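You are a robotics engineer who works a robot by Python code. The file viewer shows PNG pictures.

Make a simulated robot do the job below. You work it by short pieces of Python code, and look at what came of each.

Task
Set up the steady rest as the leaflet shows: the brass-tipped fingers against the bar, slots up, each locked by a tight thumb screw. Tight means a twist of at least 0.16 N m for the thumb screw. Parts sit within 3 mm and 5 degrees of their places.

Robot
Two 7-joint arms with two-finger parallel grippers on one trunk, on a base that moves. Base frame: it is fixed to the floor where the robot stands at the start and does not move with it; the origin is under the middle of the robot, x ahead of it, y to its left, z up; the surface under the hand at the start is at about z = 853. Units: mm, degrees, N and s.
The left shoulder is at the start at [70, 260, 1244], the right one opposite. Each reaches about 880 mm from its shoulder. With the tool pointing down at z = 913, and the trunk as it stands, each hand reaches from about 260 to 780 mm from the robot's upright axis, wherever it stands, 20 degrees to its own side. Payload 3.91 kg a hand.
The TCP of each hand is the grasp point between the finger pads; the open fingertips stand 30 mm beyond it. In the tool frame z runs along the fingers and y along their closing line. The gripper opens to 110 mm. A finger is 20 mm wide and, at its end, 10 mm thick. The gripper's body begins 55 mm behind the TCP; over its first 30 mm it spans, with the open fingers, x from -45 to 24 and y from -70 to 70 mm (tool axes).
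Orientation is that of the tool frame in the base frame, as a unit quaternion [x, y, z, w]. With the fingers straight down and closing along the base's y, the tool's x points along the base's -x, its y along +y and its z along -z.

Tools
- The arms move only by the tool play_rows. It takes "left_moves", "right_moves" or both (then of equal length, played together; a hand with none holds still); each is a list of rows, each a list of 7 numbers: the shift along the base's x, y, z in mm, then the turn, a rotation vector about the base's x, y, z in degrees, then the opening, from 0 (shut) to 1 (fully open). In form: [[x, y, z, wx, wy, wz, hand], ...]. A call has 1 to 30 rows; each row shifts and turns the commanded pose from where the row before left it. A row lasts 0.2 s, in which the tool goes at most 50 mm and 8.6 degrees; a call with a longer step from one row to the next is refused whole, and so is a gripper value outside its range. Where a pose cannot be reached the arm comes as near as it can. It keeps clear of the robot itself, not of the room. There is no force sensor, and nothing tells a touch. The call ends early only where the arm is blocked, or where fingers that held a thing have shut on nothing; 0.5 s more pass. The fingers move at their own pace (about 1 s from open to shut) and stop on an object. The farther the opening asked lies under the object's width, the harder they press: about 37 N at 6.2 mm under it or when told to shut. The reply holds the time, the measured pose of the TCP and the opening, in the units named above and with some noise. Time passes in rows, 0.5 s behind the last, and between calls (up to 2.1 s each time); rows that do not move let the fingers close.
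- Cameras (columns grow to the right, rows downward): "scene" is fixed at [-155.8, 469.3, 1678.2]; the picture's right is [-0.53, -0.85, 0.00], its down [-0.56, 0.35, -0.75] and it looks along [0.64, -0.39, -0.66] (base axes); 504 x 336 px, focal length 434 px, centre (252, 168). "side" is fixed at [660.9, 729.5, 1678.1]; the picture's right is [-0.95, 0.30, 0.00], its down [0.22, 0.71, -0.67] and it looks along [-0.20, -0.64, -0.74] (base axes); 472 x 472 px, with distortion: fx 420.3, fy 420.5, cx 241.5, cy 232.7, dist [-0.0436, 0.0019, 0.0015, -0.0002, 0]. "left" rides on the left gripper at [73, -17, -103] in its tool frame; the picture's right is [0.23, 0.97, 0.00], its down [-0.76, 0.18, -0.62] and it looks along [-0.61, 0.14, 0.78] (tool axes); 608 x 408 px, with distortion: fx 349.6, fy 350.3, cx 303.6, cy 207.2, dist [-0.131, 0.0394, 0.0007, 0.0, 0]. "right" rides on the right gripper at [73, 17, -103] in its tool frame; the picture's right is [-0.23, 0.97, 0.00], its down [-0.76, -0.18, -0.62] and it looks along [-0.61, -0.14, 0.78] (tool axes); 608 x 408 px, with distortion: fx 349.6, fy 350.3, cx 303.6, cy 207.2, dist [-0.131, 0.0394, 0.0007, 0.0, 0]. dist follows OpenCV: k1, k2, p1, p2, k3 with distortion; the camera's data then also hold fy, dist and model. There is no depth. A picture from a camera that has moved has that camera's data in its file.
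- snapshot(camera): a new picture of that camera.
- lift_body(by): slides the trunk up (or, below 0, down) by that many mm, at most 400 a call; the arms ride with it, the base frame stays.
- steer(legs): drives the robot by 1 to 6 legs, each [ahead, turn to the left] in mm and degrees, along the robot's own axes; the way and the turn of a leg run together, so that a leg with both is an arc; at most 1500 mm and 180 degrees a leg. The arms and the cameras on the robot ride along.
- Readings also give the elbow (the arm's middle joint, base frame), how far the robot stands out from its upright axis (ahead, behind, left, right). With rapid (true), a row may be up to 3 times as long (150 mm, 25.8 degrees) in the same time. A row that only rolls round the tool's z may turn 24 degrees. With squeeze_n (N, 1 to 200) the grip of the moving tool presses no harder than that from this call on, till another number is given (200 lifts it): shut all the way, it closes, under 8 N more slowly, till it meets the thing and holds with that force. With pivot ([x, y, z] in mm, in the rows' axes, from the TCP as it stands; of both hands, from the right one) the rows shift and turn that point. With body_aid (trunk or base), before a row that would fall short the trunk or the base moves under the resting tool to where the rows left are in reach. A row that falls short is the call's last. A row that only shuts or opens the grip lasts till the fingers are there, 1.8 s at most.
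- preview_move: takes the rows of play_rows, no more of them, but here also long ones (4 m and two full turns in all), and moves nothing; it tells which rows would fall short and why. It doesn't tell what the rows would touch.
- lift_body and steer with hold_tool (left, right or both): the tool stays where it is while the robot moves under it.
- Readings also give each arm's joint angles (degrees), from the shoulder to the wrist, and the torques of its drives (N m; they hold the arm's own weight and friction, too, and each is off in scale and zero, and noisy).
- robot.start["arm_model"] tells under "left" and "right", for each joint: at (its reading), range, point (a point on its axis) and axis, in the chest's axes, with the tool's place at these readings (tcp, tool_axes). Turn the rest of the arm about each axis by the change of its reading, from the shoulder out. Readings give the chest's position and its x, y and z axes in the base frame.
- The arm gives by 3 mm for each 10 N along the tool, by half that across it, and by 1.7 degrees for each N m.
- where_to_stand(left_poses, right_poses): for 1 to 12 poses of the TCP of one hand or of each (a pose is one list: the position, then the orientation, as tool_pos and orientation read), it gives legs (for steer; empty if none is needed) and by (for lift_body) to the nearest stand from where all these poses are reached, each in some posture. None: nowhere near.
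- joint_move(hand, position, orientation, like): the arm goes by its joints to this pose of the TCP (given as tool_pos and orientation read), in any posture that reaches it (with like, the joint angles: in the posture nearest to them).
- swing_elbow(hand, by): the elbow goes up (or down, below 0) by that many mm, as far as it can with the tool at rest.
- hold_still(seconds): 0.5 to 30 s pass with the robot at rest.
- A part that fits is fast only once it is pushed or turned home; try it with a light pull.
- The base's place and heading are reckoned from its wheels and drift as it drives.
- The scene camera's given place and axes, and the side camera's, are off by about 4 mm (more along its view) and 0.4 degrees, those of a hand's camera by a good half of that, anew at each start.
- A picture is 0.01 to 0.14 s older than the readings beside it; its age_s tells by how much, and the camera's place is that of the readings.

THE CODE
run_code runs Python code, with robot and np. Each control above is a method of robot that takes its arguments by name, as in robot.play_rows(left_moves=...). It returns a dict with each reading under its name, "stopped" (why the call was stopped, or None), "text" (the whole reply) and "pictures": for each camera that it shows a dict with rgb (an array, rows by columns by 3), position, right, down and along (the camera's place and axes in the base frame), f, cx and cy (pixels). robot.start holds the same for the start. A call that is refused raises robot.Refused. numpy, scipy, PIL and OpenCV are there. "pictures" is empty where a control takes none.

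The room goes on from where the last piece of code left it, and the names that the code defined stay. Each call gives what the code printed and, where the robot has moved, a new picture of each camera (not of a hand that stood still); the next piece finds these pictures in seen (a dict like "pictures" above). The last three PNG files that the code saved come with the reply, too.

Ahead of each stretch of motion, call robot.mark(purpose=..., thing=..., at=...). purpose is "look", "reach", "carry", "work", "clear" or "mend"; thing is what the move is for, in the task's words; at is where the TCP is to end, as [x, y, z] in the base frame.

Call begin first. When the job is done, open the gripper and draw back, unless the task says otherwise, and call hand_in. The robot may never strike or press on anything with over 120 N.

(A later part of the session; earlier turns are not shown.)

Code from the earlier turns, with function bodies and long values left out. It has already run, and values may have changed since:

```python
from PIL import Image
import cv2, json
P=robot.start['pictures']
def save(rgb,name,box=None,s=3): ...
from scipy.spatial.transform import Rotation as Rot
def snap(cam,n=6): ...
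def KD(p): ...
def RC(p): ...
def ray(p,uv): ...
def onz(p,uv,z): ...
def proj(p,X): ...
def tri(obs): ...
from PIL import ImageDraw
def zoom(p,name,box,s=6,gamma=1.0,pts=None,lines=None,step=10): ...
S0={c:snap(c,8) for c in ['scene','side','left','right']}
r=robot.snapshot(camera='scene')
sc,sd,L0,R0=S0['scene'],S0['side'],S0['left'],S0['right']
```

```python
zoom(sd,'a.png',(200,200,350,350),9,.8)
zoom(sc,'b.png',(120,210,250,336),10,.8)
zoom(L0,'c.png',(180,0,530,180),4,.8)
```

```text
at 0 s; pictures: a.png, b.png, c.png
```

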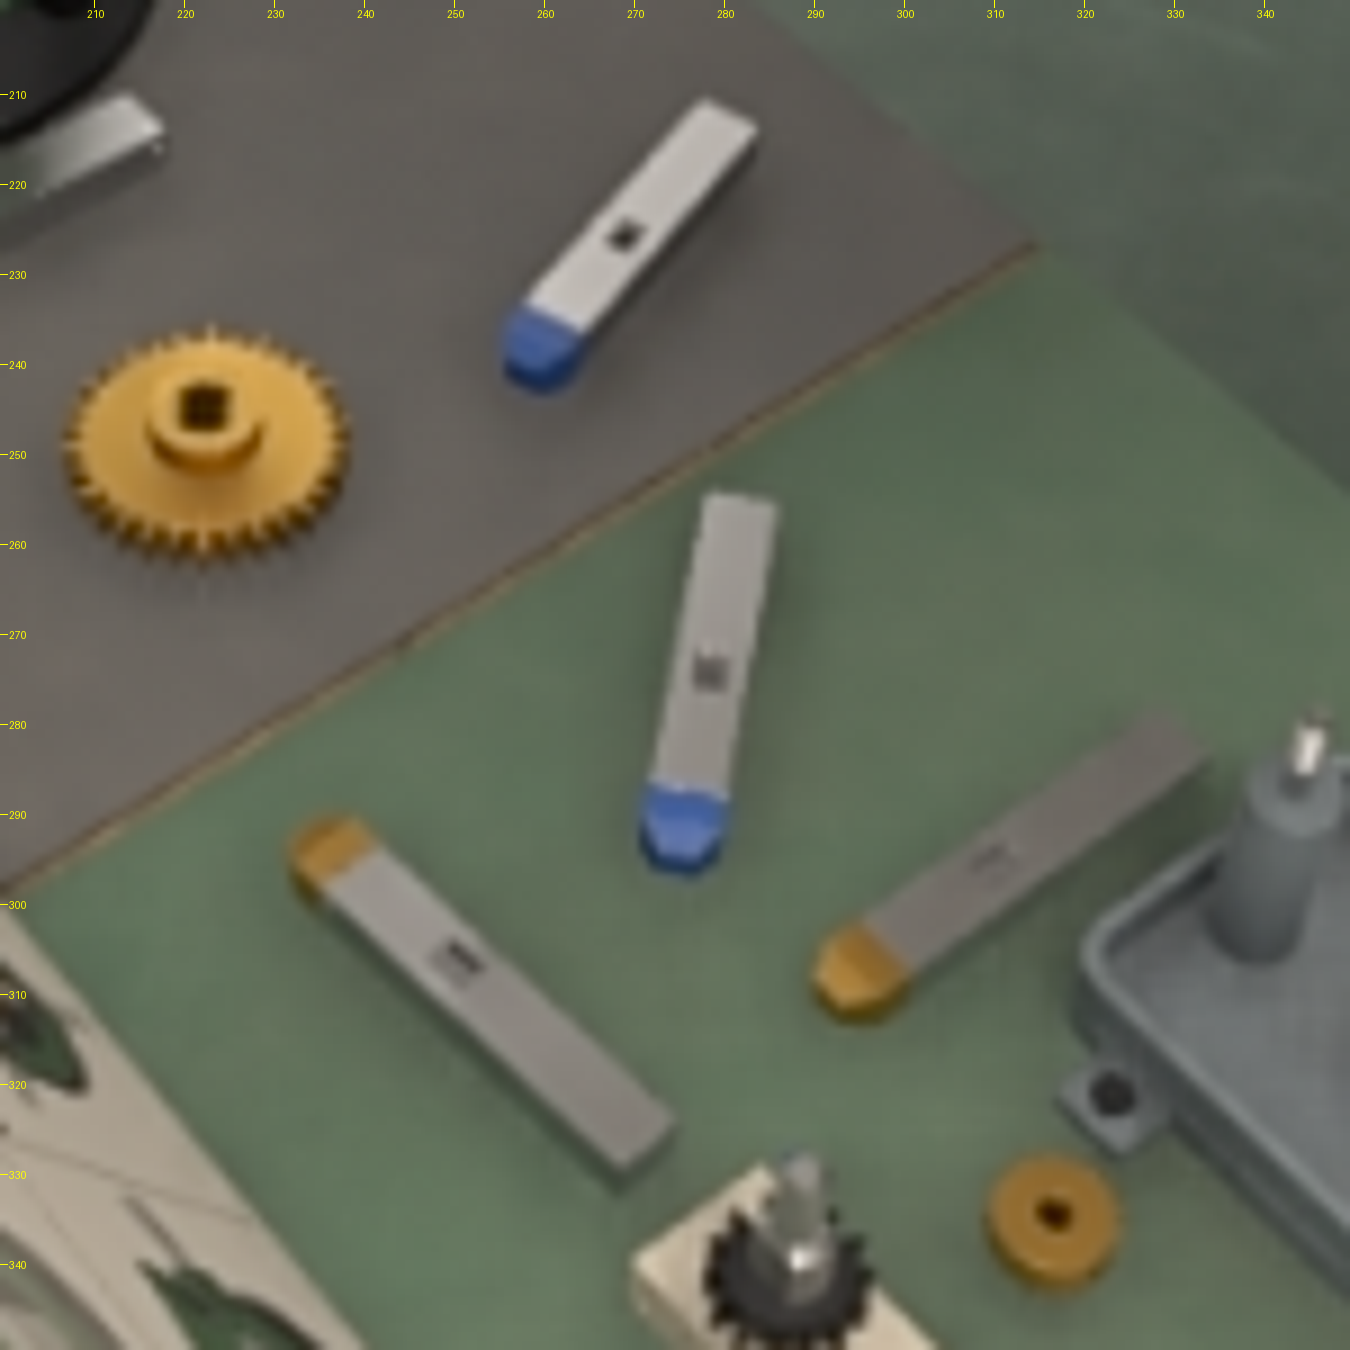

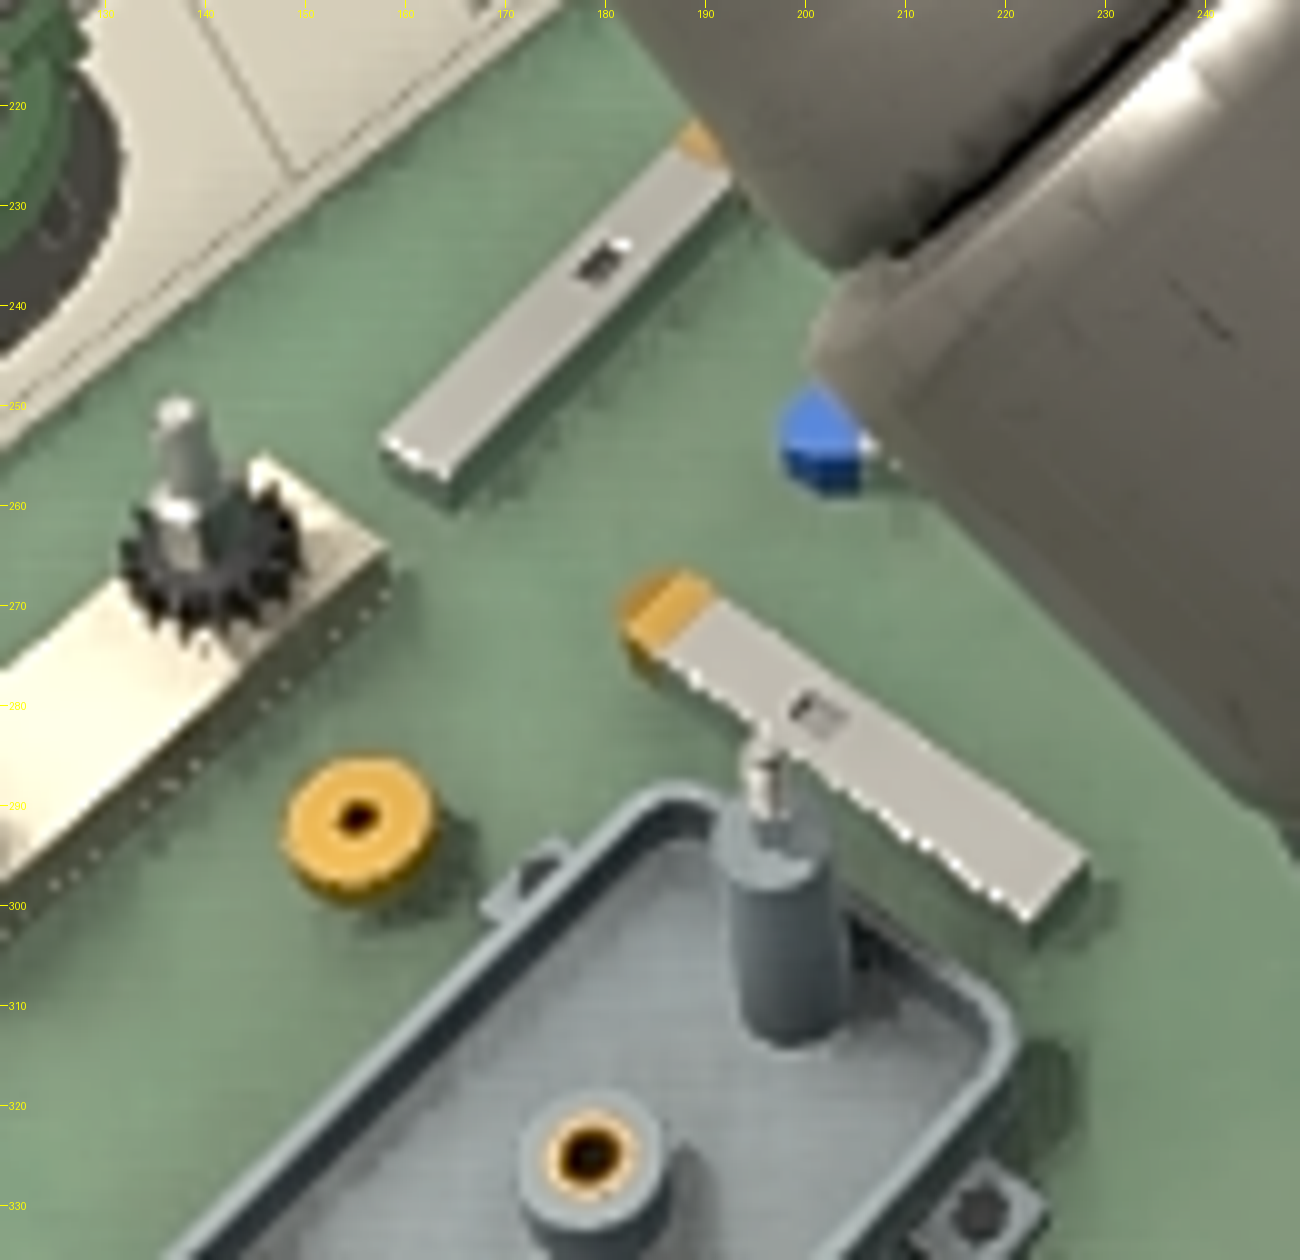

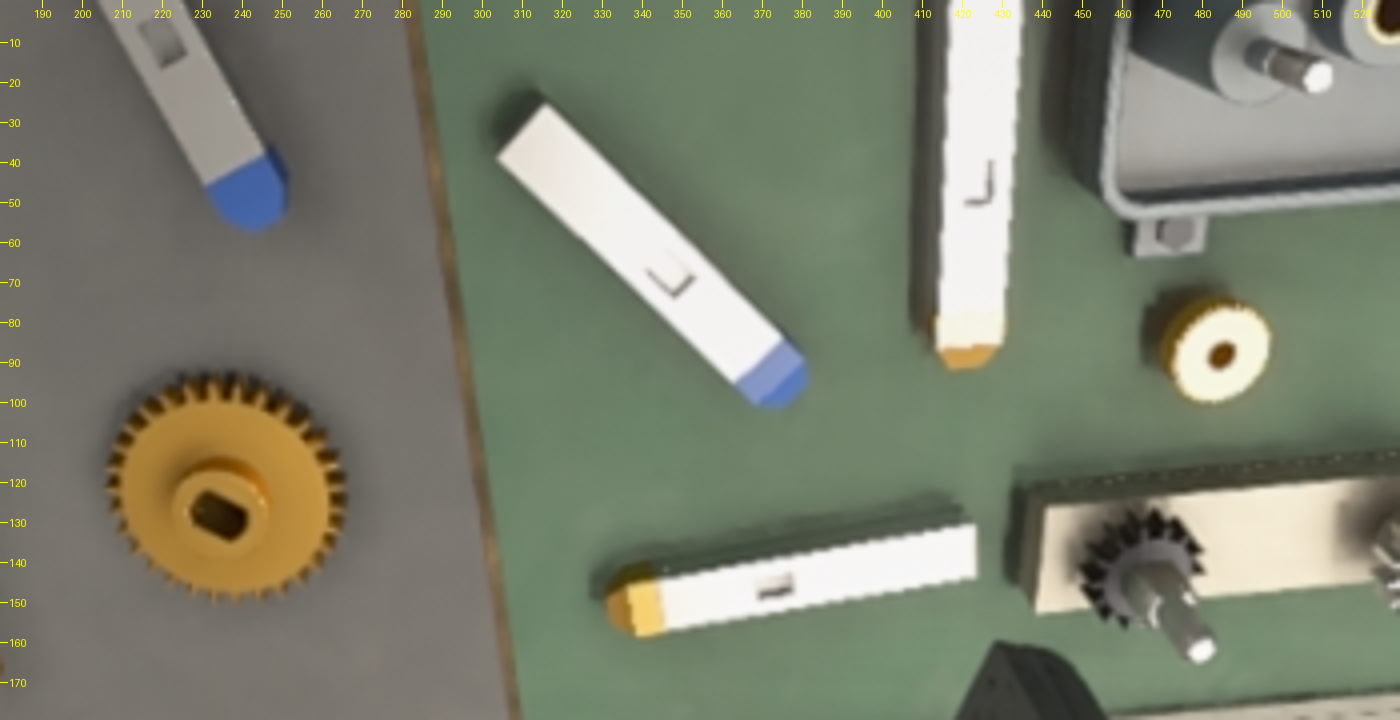

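```python
from scipy.optimize import least_squares
V={'sc':('scene',sc),'sd':('side',sd),'L0':('left',L0),'R0':('right',R0)}
OBS=[]
def add(name,**kw):
    for v,uv in kw.items(): OBS.append((v,name,np.array(uv,float)))
add('hA',sc=(331,155.4),sd=(205,161.4),R0=(455.8,4.5))
add('hB',sc=(278,150.5),sd=(181.4,193.4),R0=(554,73.3))
add('hC',sc=(306.2,126.3),sd=(153.8,165.9),R0=(435.7,135.8),L0=(10.3,187))
add('bar',sc=(305.4,139.8),sd=(179.6,169.6),R0=(487.8,78.6),L0=(31,158))
add('nut1',sc=(360.6,144),sd=(178.5,148.4),R0=(300,70))
add('pul',sc=(314.4,117.8),sd=(121.5,166.3),R0=(350,183.7))
add('nut2',sc=(155.2,291.2),sd=(316.6,334.4),L0=(484.8,88.2))
add('gear',sd=(222.2,244.7),L0=(234.2,128.4))
add('f2a',sc=(157.5,254),sd=(268.5,329.5),L0=(423.6,143.8))
add('f2b',sc=(164,257.5),sd=(274.8,324.3),L0=(423.3,130.3))
add('wood',sc=(158.2,264),sd=(284.8,328.8),L0=(440.8,126.3))
add('wood2',sc=(145.6,254.6),sd=(269.5,340),L0=(438.2,153))
add('b2a',sd=(278,254),L0=(303.5,39))
add('b2b',sd=(286,255.2),L0=(316,25.3))
add('f1a',sd=(213.7,209.7),L0=(133,97.7))
add('f1b',sd=(218,213.8),L0=(147.8,95.2))
CAMS=['scene','side','left','right']
CAL={c:np.zeros(6) for c in CAMS}
def corr(p,e):
    q=dict(p); R=RC(p)
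    q['position']=np.array(p['position'])+R.T@e[:3]
    R2=Rot.from_rotvec(np.radians(e[3:6])).as_matrix()@R
    q['right'],q['down'],q['along']=R2
    return q
def BA(extra=None,verbose=True):
    names=sorted({n for v,n,uv in OBS}); names=[n for n in names if sum(o[1]==n for o in OBS)>1]
    X0=[tri([(V[v][1],uv) for v,m,uv in OBS if m==n])[0] for n in names]
    def un(x): return {c:x[6*i:6*i+6] for i,c in enumerate(CAMS)},dict(zip(names,x[24:].reshape(-1,3)))
    def res(x):
        C,X=un(x); r=[]
        for v,(c,p) in V.items():
            ob=[(n,uv) for w,n,uv in OBS if w==v and n in X]
            if ob: r+=list(((proj(corr(p,C[c]),[X[n] for n,uv in ob])-[uv for n,uv in ob])/.35).ravel())
        for c in CAMS:
            s=np.array([3,3,5,.3,.3,.3])*(1 if c in('scene','side') else .55)
            r+=list(C[c]/s)
        if extra: r+=list(extra(X))
        return np.array(r)
    s=least_squares(res,np.r_[np.zeros(24),np.ravel(X0)])
    C,X=un(s.x); sig=np.sqrt(np.diag(np.linalg.inv(s.jac.T@s.jac))); sC,sX=un(sig)
    if verbose:
        print('cost',2*s.cost,len(s.fun)-len(s.x))
        for c in CAMS: print(c,C[c],sC[c])
        for n in names: print(n,X[n],sX[n])
    CAL.update(C); return X
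def ex(X):
    z=[X[k][2] for k in ['f2a','f2b','b2a','b2b','f1a','f1b']]
    h=[X[k][2] for k in ['hA','hB','hC']]
    return list((z-np.mean(z))/.3)+list((h-np.mean(h))/.1)+[(X['nut1'][2]-X['nut2'][2])/.5]
X=BA(ex)
L0c,R0c,sdc,scc=corr(L0,CAL['left']),corr(R0,CAL['right']),corr(sd,CAL['side']),corr(sc,CAL['scene'])
zt=X['f2a'][2]
for n,uv in dict(f2tipa=(336.3,145.5),f2tipb=(338.5,158.7),f2tip=(331,152),f2s1=(368.5,147),f2s2=(377.8,145.7),f3tipa=(413.8,86.8),f3tipb=(430.2,85.3)).items(): print(n,onz(L0c,uv,zt))
for n,uv in dict(f3a=(228.3,295.3),f3b=(222.2,301.7)).items(): print(n,onz(scc,uv,zt))
for n,uv in dict(f1tipa=(164,174),f1tipb=(177,171.8)).items(): print(n,onz(L0c,uv,zt))
print(tri([(R0c,(348.2,122.3)),(sdc,(158.6,154.3)),(scc,(335.3,130.2))]))
print(tri([(R0c,(307.8,145.5)),(sdc,(148.8,144.8)),(scc,(345,121.2))]))
print(tri([(R0c,(270.8,167.3)),(sdc,(139.3,135.8)),(scc,(354.2,112.6))]))
```

```text
cost 26.421078350937982 52
scene [ 3.2   0.08 -1.91 -0.03 -0.53  0.2 ] [2.52 2.54 3.15 0.13 0.13 0.13]
side [ 0.1  -0.    4.16  0.12  0.13  0.06] [2.37 2.52 3.38 0.14 0.14 0.16]
left [ 1.41  1.15  1.34  0.04 -0.11 -0.06] [1.34 1.33 1.9  0.15 0.12 0.11]
right [-0.63 -0.02  0.38  0.    0.05 -0.03] [1.5  1.38 2.05 0.14 0.15 0.13]
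b2a [383.37 131.31 870.86] [1.65 1.37 2.59]
b2b [365.83 141.31 870.89] [1.64 1.38 2.6 ]
bar [ 560.08 -162.04  949.26] [1.84 1.53 2.22]
f1a [496.25 -63.87 870.92] [1.82 1.49 2.59]
f1b [489.15 -44.73 870.93] [1.8  1.45 2.59]
f2a [474.85 320.2  870.89] [1.82 1.75 2.58]
f2b [456.93 311.63 870.78] [1.79 1.73 2.58]
gear [507.94  69.13 878.98] [1.83 1.38 2.72]
hA [ 484.34 -191.24  936.31] [1.74 1.54 2.27]
hB [573.66 -81.12 936.32] [1.9  1.6  2.27]
hC [ 624.1  -214.41  936.31] [2.02 1.63 2.27]
nut1 [ 533.24 -357.39  873.54] [1.95 1.95 2.62]
nut2 [382.35 362.46 873.6 ] [1.75 1.85 2.59]
pul [ 714.55 -324.13  872.22] [2.5  2.   2.79]
wood [443.43 330.13 875.12] [1.77 1.76 2.61]
wood2 [481.97 344.9  874.58] [1.83 1.81 2.62]
f2tipa [506.29 205.51 870.89]
f2tipb [525.34 214.28 870.89]
f2tip [517.58 201.3  870.89]
f2s1 [498.18 248.67 870.89]
f2s2 [493.27 260.33 870.89]
f3tipa [405.03 275.37 870.89]
f3tipb [397.96 294.5  870.89]
f3a [294.74 235.04 870.89]
f3b [288.26 253.35 870.89]
f1tipa [605.92 -24.2  870.89]
f1tipb [597.84  -5.25 870.89]
(array([ 601.04, -311.65,  899.72]), [1.4, 1.1, 0.4])
(array([ 621.73, -368.02,  899.56]), [1.2, 0.9, 0.4])
(array([ 642.9 , -424.52,  899.34]), [1.0, 0.5, 0.5])
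at 0 s; pictures: none, as the robot has not moved
```

```python
for i in range(4):
    r=robot.snapshot(camera='left'); p=r['pictures']['left']; print(p['position'],p['along']*100,list(r.keys()))
def circ(c,r,z,n=60): 
    a=np.linspace(0,2*np.pi,n); return np.c_[c[0]+r*np.cos(a),c[1]+r*np.sin(a),np.full(n,z)]
cen=(X['hA']+X['hB']+X['hC'])/3; print(cen)
for z in [853,856,860,862]:
  print(z,[round(np.linalg.norm((onz(L0c,uv,z)-cen)[:2]),1) for uv in [(50,51.5),(72,56),(93,66),(110,79),(124,95),(50,53.7),(71,58.3),(92,68),(108.5,80.5),(122.5,96.5)]],
    [round(np.linalg.norm((onz(R0c,uv,z)-cen)[:2]),1) for uv in [(378,60),(380,85),(388,103)]])
print('leaflet corner',onz(R0c,(391,205),855),onz(L0c,(264,198),855),onz(L0c,(295,195),855),onz(L0c,(566,170),855))
print('post top',tri([(L0c,(508.7,18.5)),(sdc,(345.3,279.5)),(scc,(195.8,284.5))]))
print('tray corner',tri([(L0c,(458,52)),(sdc,(320.3,306)),(scc,(187,288.5))]))
print('shaft top',tri([(L0c,(479.5,162)),(sdc,(288.3,329)),(scc,(137,250.3))]))
def rowto(a,b,dpsi,op): return list(np.array(b)-np.array(a))+[0,0,dpsi,op]
l0=robot.start['left_tool_pos']; r0=robot.start['right_tool_pos']
def chain(p0,wps):
    rows=[];ps=0;p=p0
    for w in wps: rows.append([float(x) for x in rowto(p,w[:3],w[3]-ps,.3)]);p=w[:3];ps=w[3]
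    return rows
print(robot.preview_move(left_moves=chain(l0,[(307,250,960,20),(307,250,886,20),(307,250,980,20),(358,-239,980,21),(358,-239,940,21),(438,-209,940,21),(438,-209,1020,21),(473,300,1000,-65),(473,300,886,-65),(473,300,980,-65),(595,52,940,-99),(581,-33,940,-99)]))['text'])
print(robot.preview_move(right_moves=chain(r0,[(509,-48,1020,20),(509,-48,890,20),(509,-48,1020,20),(728,-300,1020,140.6),(728,-300,940,140.6),(662,-245,940,140.6)]))['text'])
```

```text
[ 293.7  108.5 1288.7] [ 60.73  14.14 -78.17] ['stopped', 'text', 'taken', 'pictures']
[ 293.7  108.5 1288.7] [ 60.73  14.14 -78.17] ['stopped', 'text', 'taken', 'pictures']
[ 293.7  108.5 1288.7] [ 60.73  14.14 -78.17] ['stopped', 'text', 'taken', 'pictures']
[ 293.7  108.5 1288.7] [ 60.73  14.14 -78.17] ['stopped', 'text', 'taken', 'pictures']
[ 560.7  -162.26  936.31]
853 [np.float64(98.6), np.float64(98.0), np.float64(97.6), np.float64(97.5), np.float64(97.3), np.float64(95.8), np.float64(94.6), np.float64(94.4), np.float64(94.2), np.float64(94.1)] [np.float64(98.7), np.float64(101.3), np.float64(103.0)]
856 [np.float64(99.5), np.float64(99.4), np.float64(99.4), np.float64(99.4), np.float64(99.3), np.float64(96.7), np.float64(96.0), np.float64(96.2), np.float64(96.2), np.float64(96.0)] [np.float64(99.2), np.float64(101.4), np.float64(102.8)]
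860 [np.float64(100.7), np.float64(101.3), np.float64(101.8), np.float64(102.0), np.float64(101.8), np.float64(98.0), np.float64(97.9), np.float64(98.6), np.float64(98.8), np.float64(98.6)] [np.float64(99.9), np.float64(101.7), np.float64(102.6)]
862 [np.float64(101.4), np.float64(102.3), np.float64(103.0), np.float64(103.3), np.float64(103.1), np.float64(98.6), np.float64(98.9), np.float64(99.8), np.float64(100.1), np.float64(99.9)] [np.float64(100.3), np.float64(101.8), np.float64(102.5)]
leaflet corner [ 784.1  -264.46  855.  ] [628.26 125.65 855.  ] [611.61 171.42 855.  ] [465.71 572.27 855.  ]
post top (array([300.88, 300.93, 955.61]), [0.7, 0.9, 0.2])
tray corner (array([349.61, 304.52, 881.29]), [1.0, 0.2, 0.8])
shaft top (array([452.56, 364.83, 937.69]), [0.7, 0.9, 0.7])
left hand would fall short: row 1, 2, 3, 4, 5, 6, 7, 8, 9, 10, 11, 12 (row 1: joint 3, 4 at its end (1 is at the shoulder); short by 143.0 mm and 11.0 degrees; another posture of the arm reaches the last pose; with body_aid the robot looks for a place from which the rows are in reach)
right hand would fall short: row 1, 2, 3, 4, 5, 6 (row 1: joint 2, 5 at its end (1 is at the shoulder); short by 222.0 mm and 12.0 degrees; another posture of the arm reaches the last pose; with body_aid the robot looks for a place from which the rows are in reach)
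at 0 s; pictures: scene, side
```

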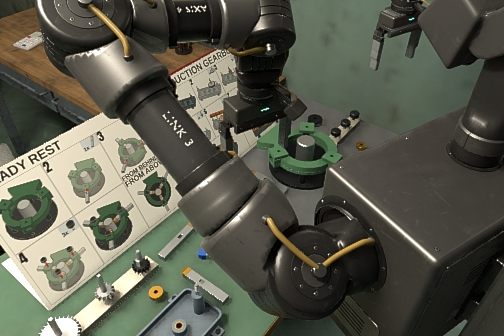

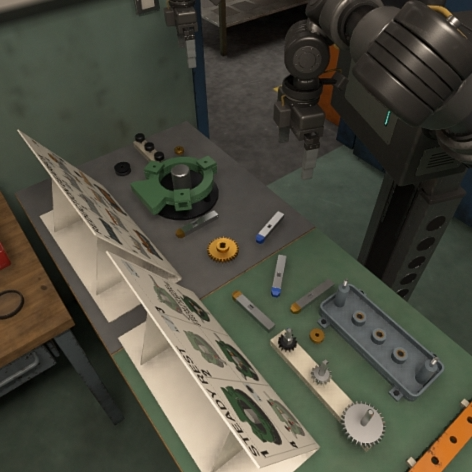

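```python
AM=robot.start['arm_model']; CH=np.array([0,0,1243.7])
def rodr(a,t):
    K=np.array([[0,-a[2],a[1]],[a[2],0,-a[0]],[-a[1],a[0],0]]); return np.eye(3)+np.sin(t)*K+(1-np.cos(t))*K@K
def FK(h,q,ch=None,full=False):
    m=AM[h]; R=np.eye(3); t=np.array(CH if ch is None else ch,float); pts=[];axs=[]
    for i in range(7):
        a=np.array(m['axis'][i]);a=a/np.linalg.norm(a); p=np.array(m['point'][i])
        pts.append(R@p+t);axs.append(R@a)
        Ri=rodr(a,np.radians(q[i]-m['at'][i])); t=t+R@(p-Ri@p); R=R@Ri
    P_=R@np.array(m['tcp'])+t; RR=R@np.array(m['tool_axes']).T
    return (P_,RR,np.array(pts),np.array(axs)) if full else (P_,RR)
R0n=np.diag([-1.,1,-1])
def TR(psi,lean=0): # lean>0: body leans back (to tool +x side)
    return Rot.from_euler('z',psi,degrees=True).as_matrix()@Rot.from_euler('y',-lean,degrees=True).as_matrix()@R0n
def IK(h,p,R,q0,ch=None,w=0.3):
    rg=np.array(AM[h]['range']); mid=rg.mean(1); hw=(rg[:,1]-rg[:,0])/2
    def f(q):
        P_,RR=FK(h,q,ch); return np.r_[P_-p,300*Rot.from_matrix(RR@R.T).as_rotvec(),w*((q-mid)/hw)**3]
    s=least_squares(f,np.clip(q0,rg[:,0]+.1,rg[:,1]-.1),bounds=(rg[:,0],rg[:,1]),max_nfev=150)
    return s.x,np.linalg.norm(s.fun[:6]),np.min(hw-np.abs(s.x-mid))
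rng=np.random.default_rng(0)
def allIK(h,p,R,ch=None,n=14):
    rg=np.array(AM[h]['range']); out=[]
    for i in range(n):
        q,e,m=IK(h,np.array(p,float),R,rng.uniform(rg[:,0],rg[:,1]),ch,3)
        if e<1.5 and not any(np.abs(q-o[0]).max()<25 for o in out): out.append((q,m))
    return sorted(out,key=lambda o:-o[1])
print(TR(0,30))
for h,p,ps,ln in [('left',(473,300,888),-65,0),('left',(358,-239,935),21,0),('left',(438,-209,935),21,0),('left',(298,247,888),20,30),('left',(597,65,935),-99,30),('right',(509,-48,890),20,0),('right',(728,-300,935),140.6,0),('right',(728,-300,935),-39.4,0),('right',(358,-239,935),21,0),('right',(473,300,888),-65,-20)]:
    print(h,p,ps,ln)
    for q,m in allIK(h,p,TR(ps,ln))[:4]: print('   ',q.round(0),round(m),FK(h,q,full=True)[2][3].round(0))
```

```text
[[-0.87  0.    0.5 ]
 [ 0.    1.    0.  ]
 [-0.5   0.   -0.87]]
left (473, 300, 888) -65 0
    [  95.   41. -119.  109.  -65.   -5.   92.] 19 [ 374.  486. 1256.]
    [107. -20. 142. 111.  42.   1. 121.] 3 [ 423.  150. 1328.]
left (358, -239, 935) 21 0
left (438, -209, 935) 21 0
left (298, 247, 888) 20 30
left (597, 65, 935) -99 30
    [  88.   18. -103.   73.  -54.   22.   51.] 30 [ 438.  350. 1223.]
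    [103. -21. 147.  69.  70.  12. 126.] 0 [ 427.  142. 1297.]
right (509, -48, 890) 20 0
    [  92.    4. -113.   88.  -67.    3.  155.] 17 [ 449. -257. 1247.]
right (728, -300, 935) 140.6 0
    [  69.    7.    5.   23.  -41.  -93. -108.] 21 [ 432. -309. 1141.]
right (728, -300, 935) -39.4 0
    [ 68.   7.   6.  25. -39. -95.  70.] 20 [ 430. -307. 1135.]
    [ 67.   1.  -4.  29.  35. -97.   6.] 18 [ 430. -261. 1124.]
right (358, -239, 935) 21 0
    [ 105.   32. -125.  138.  -63.  -11.  169.] 3 [ 396. -442. 1312.]
right (473, 300, 888) -65 -20
at 0 s; pictures: none, as the robot has not moved
```

```python
def FKb(h,Q,ch):
    m=AM[h]; n=len(Q); R=np.tile(np.eye(3),(n,1,1)); t=np.tile(np.array(ch,float),(n,1)); pts=[];axs=[]
    for i in range(7):
        a=np.array(m['axis'][i]);a=a/np.linalg.norm(a); p=np.array(m['point'][i])
        pts.append(R@p+t);axs.append(R@a)
        K=np.array([[0,-a[2],a[1]],[a[2],0,-a[0]],[-a[1],a[0],0]]); th=np.radians(Q[:,i]-m['at'][i])[:,None,None]
        Ri=np.eye(3)+np.sin(th)*K+(1-np.cos(th))*(K@K)
        t=t+np.einsum('nij,nj->ni',R,p-Ri@p); R=R@Ri
    u,s,vt=np.linalg.svd(np.array(m['tool_axes']).T)
    return R@np.array(m['tcp'])+t,R@(u@vt),np.stack(pts,1),np.stack(axs,1)
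def IKb(h,p,Rg,ch,n=300,Q=None,it=80,k0=0.02):
    rg=np.array(AM[h]['range']); mid=rg.mean(1); hw=(rg[:,1]-rg[:,0])/2
    if Q is None: Q=rng.uniform(rg[:,0],rg[:,1],(n,7))
    Q=np.array(Q,float)
    for i in range(it):
        P_,R,pts,axs=FKb(h,Q,ch)
        e=np.c_[(p-P_)/300,Rot.from_matrix(Rg@R.transpose(0,2,1)).as_rotvec()]
        J=np.concatenate([np.cross(axs,P_[:,None]-pts)/300,axs],2).transpose(0,2,1)
        Ji=J.transpose(0,2,1)@np.linalg.inv(J@J.transpose(0,2,1)+(1e-2 if i<it//3 else 1e-4)*np.eye(6))
        d=np.einsum('nij,nj->ni',Ji,e)
        if i<it-10:
            g=-((Q-mid)/hw)**7*k0*5; d+=g-np.einsum('nij,nj->ni',Ji@J,g)
        d*=np.minimum(1,.3/np.abs(d).max(1).clip(1e-9))[:,None]
        Q=np.clip(Q+np.degrees(d),rg[:,0],rg[:,1])
    err=np.linalg.norm(e,axis=1)*300; mar=(hw-np.abs(Q-mid)).min(1)
    return Q,err,mar,pts
def best(h,p,R,ch,k=3):
    Q,err,mar,pts=IKb(h,np.array(p,float),R,ch,200); out=[]
    for i in np.argsort(-mar):
        if err[i]<1 and not any(np.abs(Q[i]-o[0]).max()<60 for o in out): out.append((Q[i],mar[i],pts[i,3]))
    return out[:k]
for h,p,ps,ln in [('left',(473,300,888),-65,0),('left',(358,-239,935),21,0),('left',(298,247,888),20,30),('left',(340,262,888),20,-30),('left',(597,65,935),-99,30),('left',(595,52,935),-99,0),('right',(509,-48,890),20,0),('right',(728,-300,935),140.6,0),('right',(728,-300,935),-39.4,0),('right',(358,-239,935),21,0),('right',(438,-209,935),21,0)]:
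    print(h,p,ps,ln)
    for dz in [0,90,180]:
        for q,m,el in best(h,p,TR(ps,ln),CH+[0,0,dz]): print('   ',dz,q.round(0),round(m),el.round(0))
```

```text
left (473, 300, 888) -65 0
    0 [  93.   42. -115.  109.  -68.   -5.   91.] 16 [ 372.  490. 1246.]
    0 [105. -22. 137. 111.  47.  -0. 122.] 1 [ 422.  136. 1315.]
    90 [  80.   40. -113.   99.  -62.  -12.   83.] 22 [ 373.  479. 1267.]
    90 [ 90. -23. 134. 101.  47.  -7. 130.] 0 [ 428.  136. 1316.]
    180 [  68.   36. -112.   85.  -54.  -15.   73.] 30 [ 367.  457. 1293.]
    180 [  10.    0.    8.   90.   -6. -100.  -67.] 15 [ 165.  266. 1056.]
    180 [  14.    7.  -14.   85.   56. -102. -108.] 13 [ 188.  298. 1065.]
left (358, -239, 935) 21 0
left (298, 247, 888) 20 30
    90 [ 33.  48. -98. 137.  -1. -98. 114.] 7 [ 217.  522. 1101.]
    90 [ -7.  36. -37. 137. -38. -97. 106.] 7 [  56.  469. 1017.]
    180 [-25.   4. -26. 119.  58. -57. -16.] 25 [ -68.  271. 1070.]
    180 [  39.   41. -108.  120.  -27.  -87.  148.] 24 [ 255.  487. 1182.]
left (340, 262, 888) 20 -30
    0 [  99.  -23.  134.  117.   62.   19. -156.] 0 [ 426.  133. 1280.]
    90 [  69.   41. -103.  103.  -72.    9.  170.] 2 [ 351.  488. 1220.]
    90 [  84.  -23.  130.  104.   65.   11. -149.] 0 [ 425.  137. 1279.]
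    180 [  58.   36. -100.   87.  -70.    4.  158.] 14 [ 340.  460. 1247.]
    180 [  70.  -21.  126.   87.   67.    6. -138.] 2 [ 406.  151. 1285.]
left (597, 65, 935) -99 30
    0 [  91.   18. -110.   75.  -47.   25.   56.] 37 [ 439.  348. 1241.]
    0 [100. -23. 139.  67.  75.   7. 130.] 0 [ 425.  131. 1284.]
    90 [  81.   15. -109.   65.  -45.   22.   47.] 38 [ 436.  328. 1263.]
    90 [  39.  -18.    3.   65.   45. -110. -133.] 5 [ 320.  143. 1073.]
    90 [ 87. -22. 133.  54.  73.   1. 134.] 1 [ 428.  142. 1293.]
    180 [  71.    8. -112.   48.  -41.   26.   39.] 31 [ 424.  287. 1290.]
    180 [ 44.  -7.  15.  33. -65. -74. -41.] 16 [ 355.  224. 1175.]
    180 [ 71. -14. 128.  28.  69.   0. 146.] 9 [ 417.  190. 1287.]
left (595, 52, 935) -99 0
    0 [  97.   -1. -118.   67.  -66.   18.   61.] 18 [ 446.  224. 1278.]
    90 [  85.   -3. -116.   56.  -66.   10.   53.] 18 [ 444.  212. 1289.]
    90 [  37.  -13.  -17.   69.    0. -108.  -78.] 7 [ 312.  164. 1058.]
    180 [ 50.  -7. -26.  34. -64. -73. -13.] 16 [ 375.  198. 1207.]
    180 [  72.   -9. -111.   33.  -65.    5.   37.] 14 [ 417.  173. 1297.]
    180 [ 35. -13. -17.  55.  -0. -93. -77.] 10 [ 306.  167. 1142.]
right (509, -48, 890) 20 0
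    0 [  90.    4. -110.   88.  -70.    1.  153.] 14 [ 449. -261. 1236.]
    90 [  77.    3. -108.   76.  -69.   -8.  143.] 15 [ 438. -253. 1242.]
    90 [  22.  -10.  -24.   85.    0. -110.    6.] 5 [ 238. -179. 1003.]
    180 [  65.    1. -103.   59.  -65.  -15.  128.] 19 [ 410. -235. 1256.]
    180 [ 31.  -8. -17.  58. -68. -88.  67.] 15 [ 286. -199. 1118.]
    180 [ 21. -10. -24.  71.   2. -94.   4.] 13 [ 229. -183. 1088.]
right (728, -300, 935) 140.6 0
    0 [  70.    7.    5.   22.  -42.  -93. -107.] 20 [ 432. -310. 1143.]
    90 [  66.    3.    1.   15.    0.  -81. -144.] 13 [ 432. -282. 1223.]
right (728, -300, 935) -39.4 0
    0 [ 69.  -0.  -3.  24.  40. -94.   1.] 21 [ 434. -256. 1137.]
    0 [ 70.   7.   5.  22. -42. -93.  73.] 20 [ 433. -310. 1143.]
    90 [ 65.   3.   1.  15.  -0. -81.  36.] 13 [ 432. -282. 1222.]
right (358, -239, 935) 21 0
    0 [ 103.   34. -121.  139.  -66.  -10.  169.] 3 [ 395. -447. 1301.]
    90 [  83.   35. -116.  129.  -70.  -22.  159.] 13 [ 391. -456. 1283.]
    180 [  68.   36. -111.  115.  -65.  -30.  145.] 19 [ 366. -458. 1292.]
    180 [  -6.    2.   -6.  117.    3. -111.  -18.] 4 [  59. -269. 1044.]
right (438, -209, 935) 21 0
    0 [  99.   30. -114.  121.  -69.   -3.  157.] 15 [ 409. -425. 1286.]
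    90 [  96.   24. -131.  113.  -52.   -9.  153.] 16 [ 426. -390. 1349.]
    180 [  71.   29. -109.   99.  -65.  -21.  138.] 19 [ 393. -417. 1301.]
    180 [   6.   -1.   -7.  104.   -1. -110.  -13.] 5 [ 139. -249. 1051.]
at 0 s; pictures: none, as the robot has not moved
```

```python
def Rz(a): return Rot.from_euler('z',a,degrees=True).as_matrix()
def tcp_from(tip,ps,ln): R=TR(ps,ln); return np.array(tip)-30*R[:,2],R
poses=dict(F1=tcp_from((512,-47,860),20,0),Apre=tcp_from((361,-238,908),21,0),A=tcp_from((441,-208,908),21,0),F3=tcp_from((308,250,860),200,-18),Bpre=tcp_from((595,52,908),81,-18),B=tcp_from((581,-33,908),81,-18),F2=tcp_from((474,298,860),-65,0),Cpre=tcp_from((726,-298,908),140.6,0),C=tcp_from((660,-243,908),140.6,0),S3=tcp_from((643,-424,885),90,0),SA=tcp_from((484,-191,945),90,0),SB=tcp_from((574,-81,945),90,0))
seed=np.array([70,20,-108,85,-65,-15,0.])
def fam(p,R,hd,dz):
    Q=np.tile(seed,(12,1))+rng.normal(0,10,(12,7)); Q[:,6]=np.linspace(-150,150,12)
    Q,err,mar,pts=IKb('right',Rz(-hd)@p,Rz(-hd)@R,CH+[0,0,dz],Q=Q)
    rg=np.array(AM['right']['range']); m6=np.minimum(Q-rg[:,0],rg[:,1]-Q)[:,:6].min(1)
    m6[err>1]=-1; i=np.argmax(m6); return Q[i],m6[i]
for hd in [0,15,20,25,30,35]:
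    for dz in [100,170]:
        print(hd,dz,' '.join(f'{k}:{m:.0f}({q[6]:.0f})' for k,(p,R) in poses.items() for q,m in [fam(p,R,hd,dz)]))
pl=[list(map(float,np.r_[p,Rot.from_matrix(R).as_quat()])) for p,R in poses.values()]
print(robot.where_to_stand(right_poses=pl)['text'])
print('table edge',[onz(sdc,uv,855) for uv in [(186,121),(315,226),(470,362)]])
zoom(sd,'a.png',(250,0,472,400),3.5,.55,step=20)
zoom(sc,'b.png',(250,140,504,336),5,.55,step=20)
```

```text
0 100 F1:13(140) Apre:15(158) A:15(148) F3:-1(-78) Bpre:-1(-172) B:-1(-172) F2:-1(-79) Cpre:-1(22) C:17(-17) S3:19(12) SA:17(78) SB:17(69)
0 170 F1:16(127) Apre:16(146) A:16(138) F3:-1(-86) Bpre:-1(-172) B:6(-9) F2:-1(-69) Cpre:-1(-144) C:18(-17) S3:4(31) SA:18(71) SB:18(61)
15 100 F1:13(153) Apre:5(165) A:15(156) F3:-1(8) Bpre:4(77) B:9(87) F2:-1(-101) Cpre:17(-26) C:18(-4) S3:21(23) SA:15(86) SB:17(80)
15 170 F1:16(141) Apre:17(151) A:17(145) F3:5(-46) Bpre:12(10) B:9(78) F2:-1(-64) Cpre:18(-21) C:23(-10) S3:28(19) SA:18(78) SB:19(73)
20 100 F1:13(156) Apre:2(166) A:15(157) F3:-1(17) Bpre:7(83) B:10(93) F2:-1(-105) Cpre:18(-21) C:18(-2) S3:21(24) SA:14(88) SB:17(83)
20 170 F1:16(144) Apre:15(150) A:18(146) F3:10(-58) Bpre:7(77) B:10(85) F2:-1(-172) Cpre:23(-27) C:24(-7) S3:29(20) SA:18(79) SB:19(76)
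25 100 F1:14(159) Apre:-1(-172) A:12(158) F3:1(26) Bpre:9(90) B:11(97) F2:1(137) Cpre:18(-19) C:19(-0) S3:23(25) SA:13(89) SB:16(86)
25 170 F1:16(147) Apre:12(148) A:21(146) F3:7(3) Bpre:8(80) B:11(90) F2:1(134) Cpre:25(-23) C:25(-5) S3:33(24) SA:18(80) SB:19(79)
30 100 F1:14(162) Apre:-1(-172) A:10(157) F3:4(34) Bpre:10(96) B:11(101) F2:10(-116) Cpre:19(-17) C:19(0) S3:26(26) SA:12(89) SB:15(87)
30 170 F1:17(149) Apre:11(145) A:21(145) F3:8(15) Bpre:10(88) B:12(94) F2:6(137) Cpre:26(-21) C:27(-4) S3:36(25) SA:20(80) SB:19(80)
35 100 F1:14(163) Apre:-1(-172) A:7(155) F3:7(41) Bpre:10(101) B:10(104) F2:18(-107) Cpre:20(-17) C:21(1) S3:31(27) SA:9(89) SB:15(89)
35 170 F1:18(151) Apre:10(138) A:18(143) F3:20(-63) Bpre:11(94) B:12(97) F2:14(-122) Cpre:29(-18) C:29(-3) S3:42(28) SA:19(79) SB:19(81)
legs: [[0.0, 60.0]]
by: 100.0
table edge [array([ 474.77, -528.33,  855.  ]), array([250.29,  59.27, 855.  ]), array([ 96.15, 509.24, 855.  ])]
at 0 s; pictures: scene, side, a.png, b.png
```

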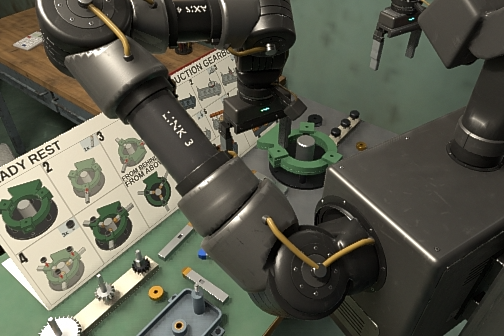

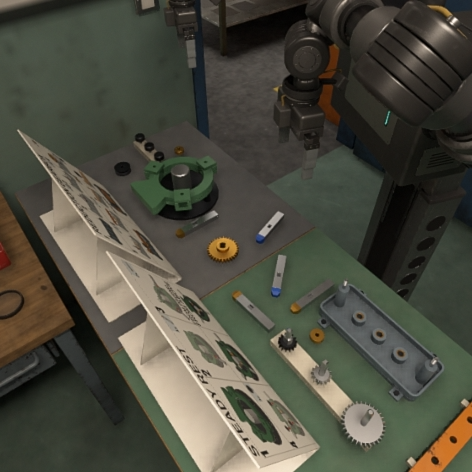

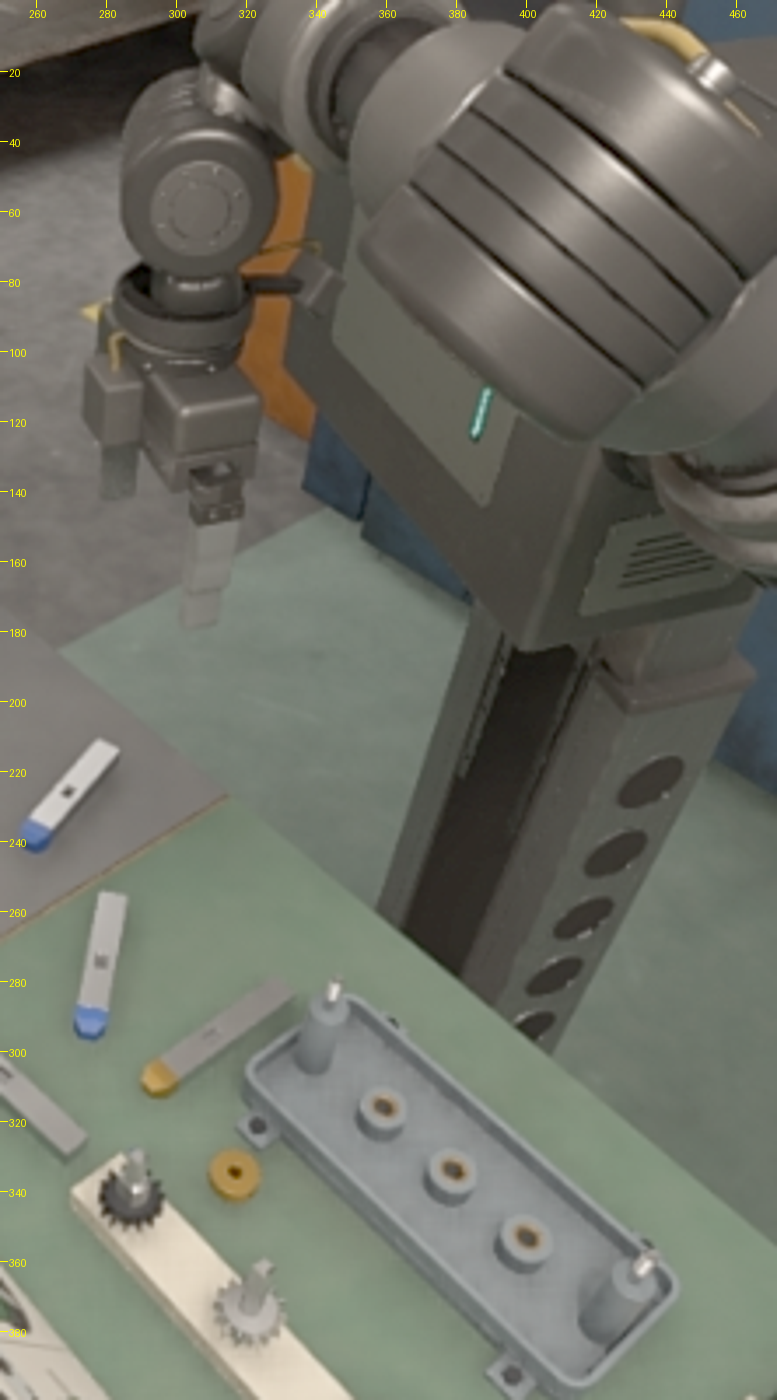

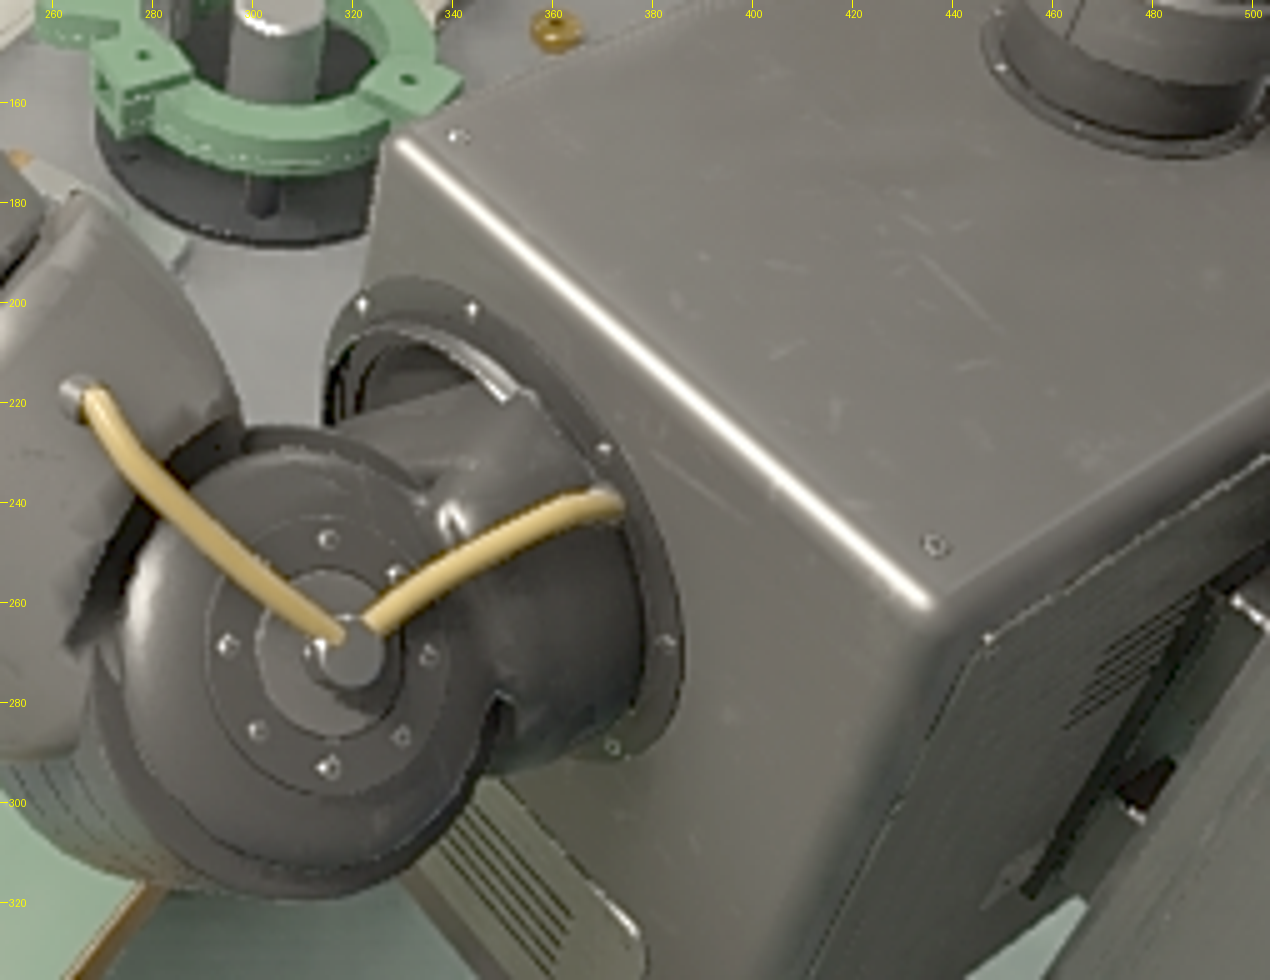

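```python
zoom(sd,'a.png',(0,0,260,240),5,.6,step=20)
zoom(R0,'b.png',(0,0,400,300),3.5,.5,step=20)
zoom(sc,'c.png',(240,0,504,200),5,.6,step=20)
def az(p,uv):
    o,d=ray(p,uv); return o[:2],d[:2]/np.linalg.norm(d[:2]),np.degrees(np.arctan2(d[1],d[0]))
for p,uvs in [(sdc,[(196,125),(194,0),(208,135),(203,0)]),(R0c,[(0,31),(70,0)])]:
    print([az(p,uv)[2] for uv in uvs])
o1,d1,_=az(sdc,(196,125)); o2,d2,_=az(R0c,(0,31))
t=np.linalg.solve(np.c_[d1,-d2],o2-o1); print(o1+t[0]*d1)
print([onz(R0c,uv,855) for uv in [(153,55),(338,264),(215,0)]])
```

```text
[np.float64(-99.8872943283494), np.float64(-101.08659188360649), np.float64(-101.66579539542846), np.float64(-102.2239549920003)]
[np.float64(-92.54893075568941), np.float64(-94.50819266212068)]
[ 385.55 -847.61]
[array([ 473.67, -534.06,  855.  ]), array([ 903.79, -373.34,  855.  ]), array([ 435.08, -434.92,  855.  ])]
at 0 s; pictures: a.png, b.png, c.png
```

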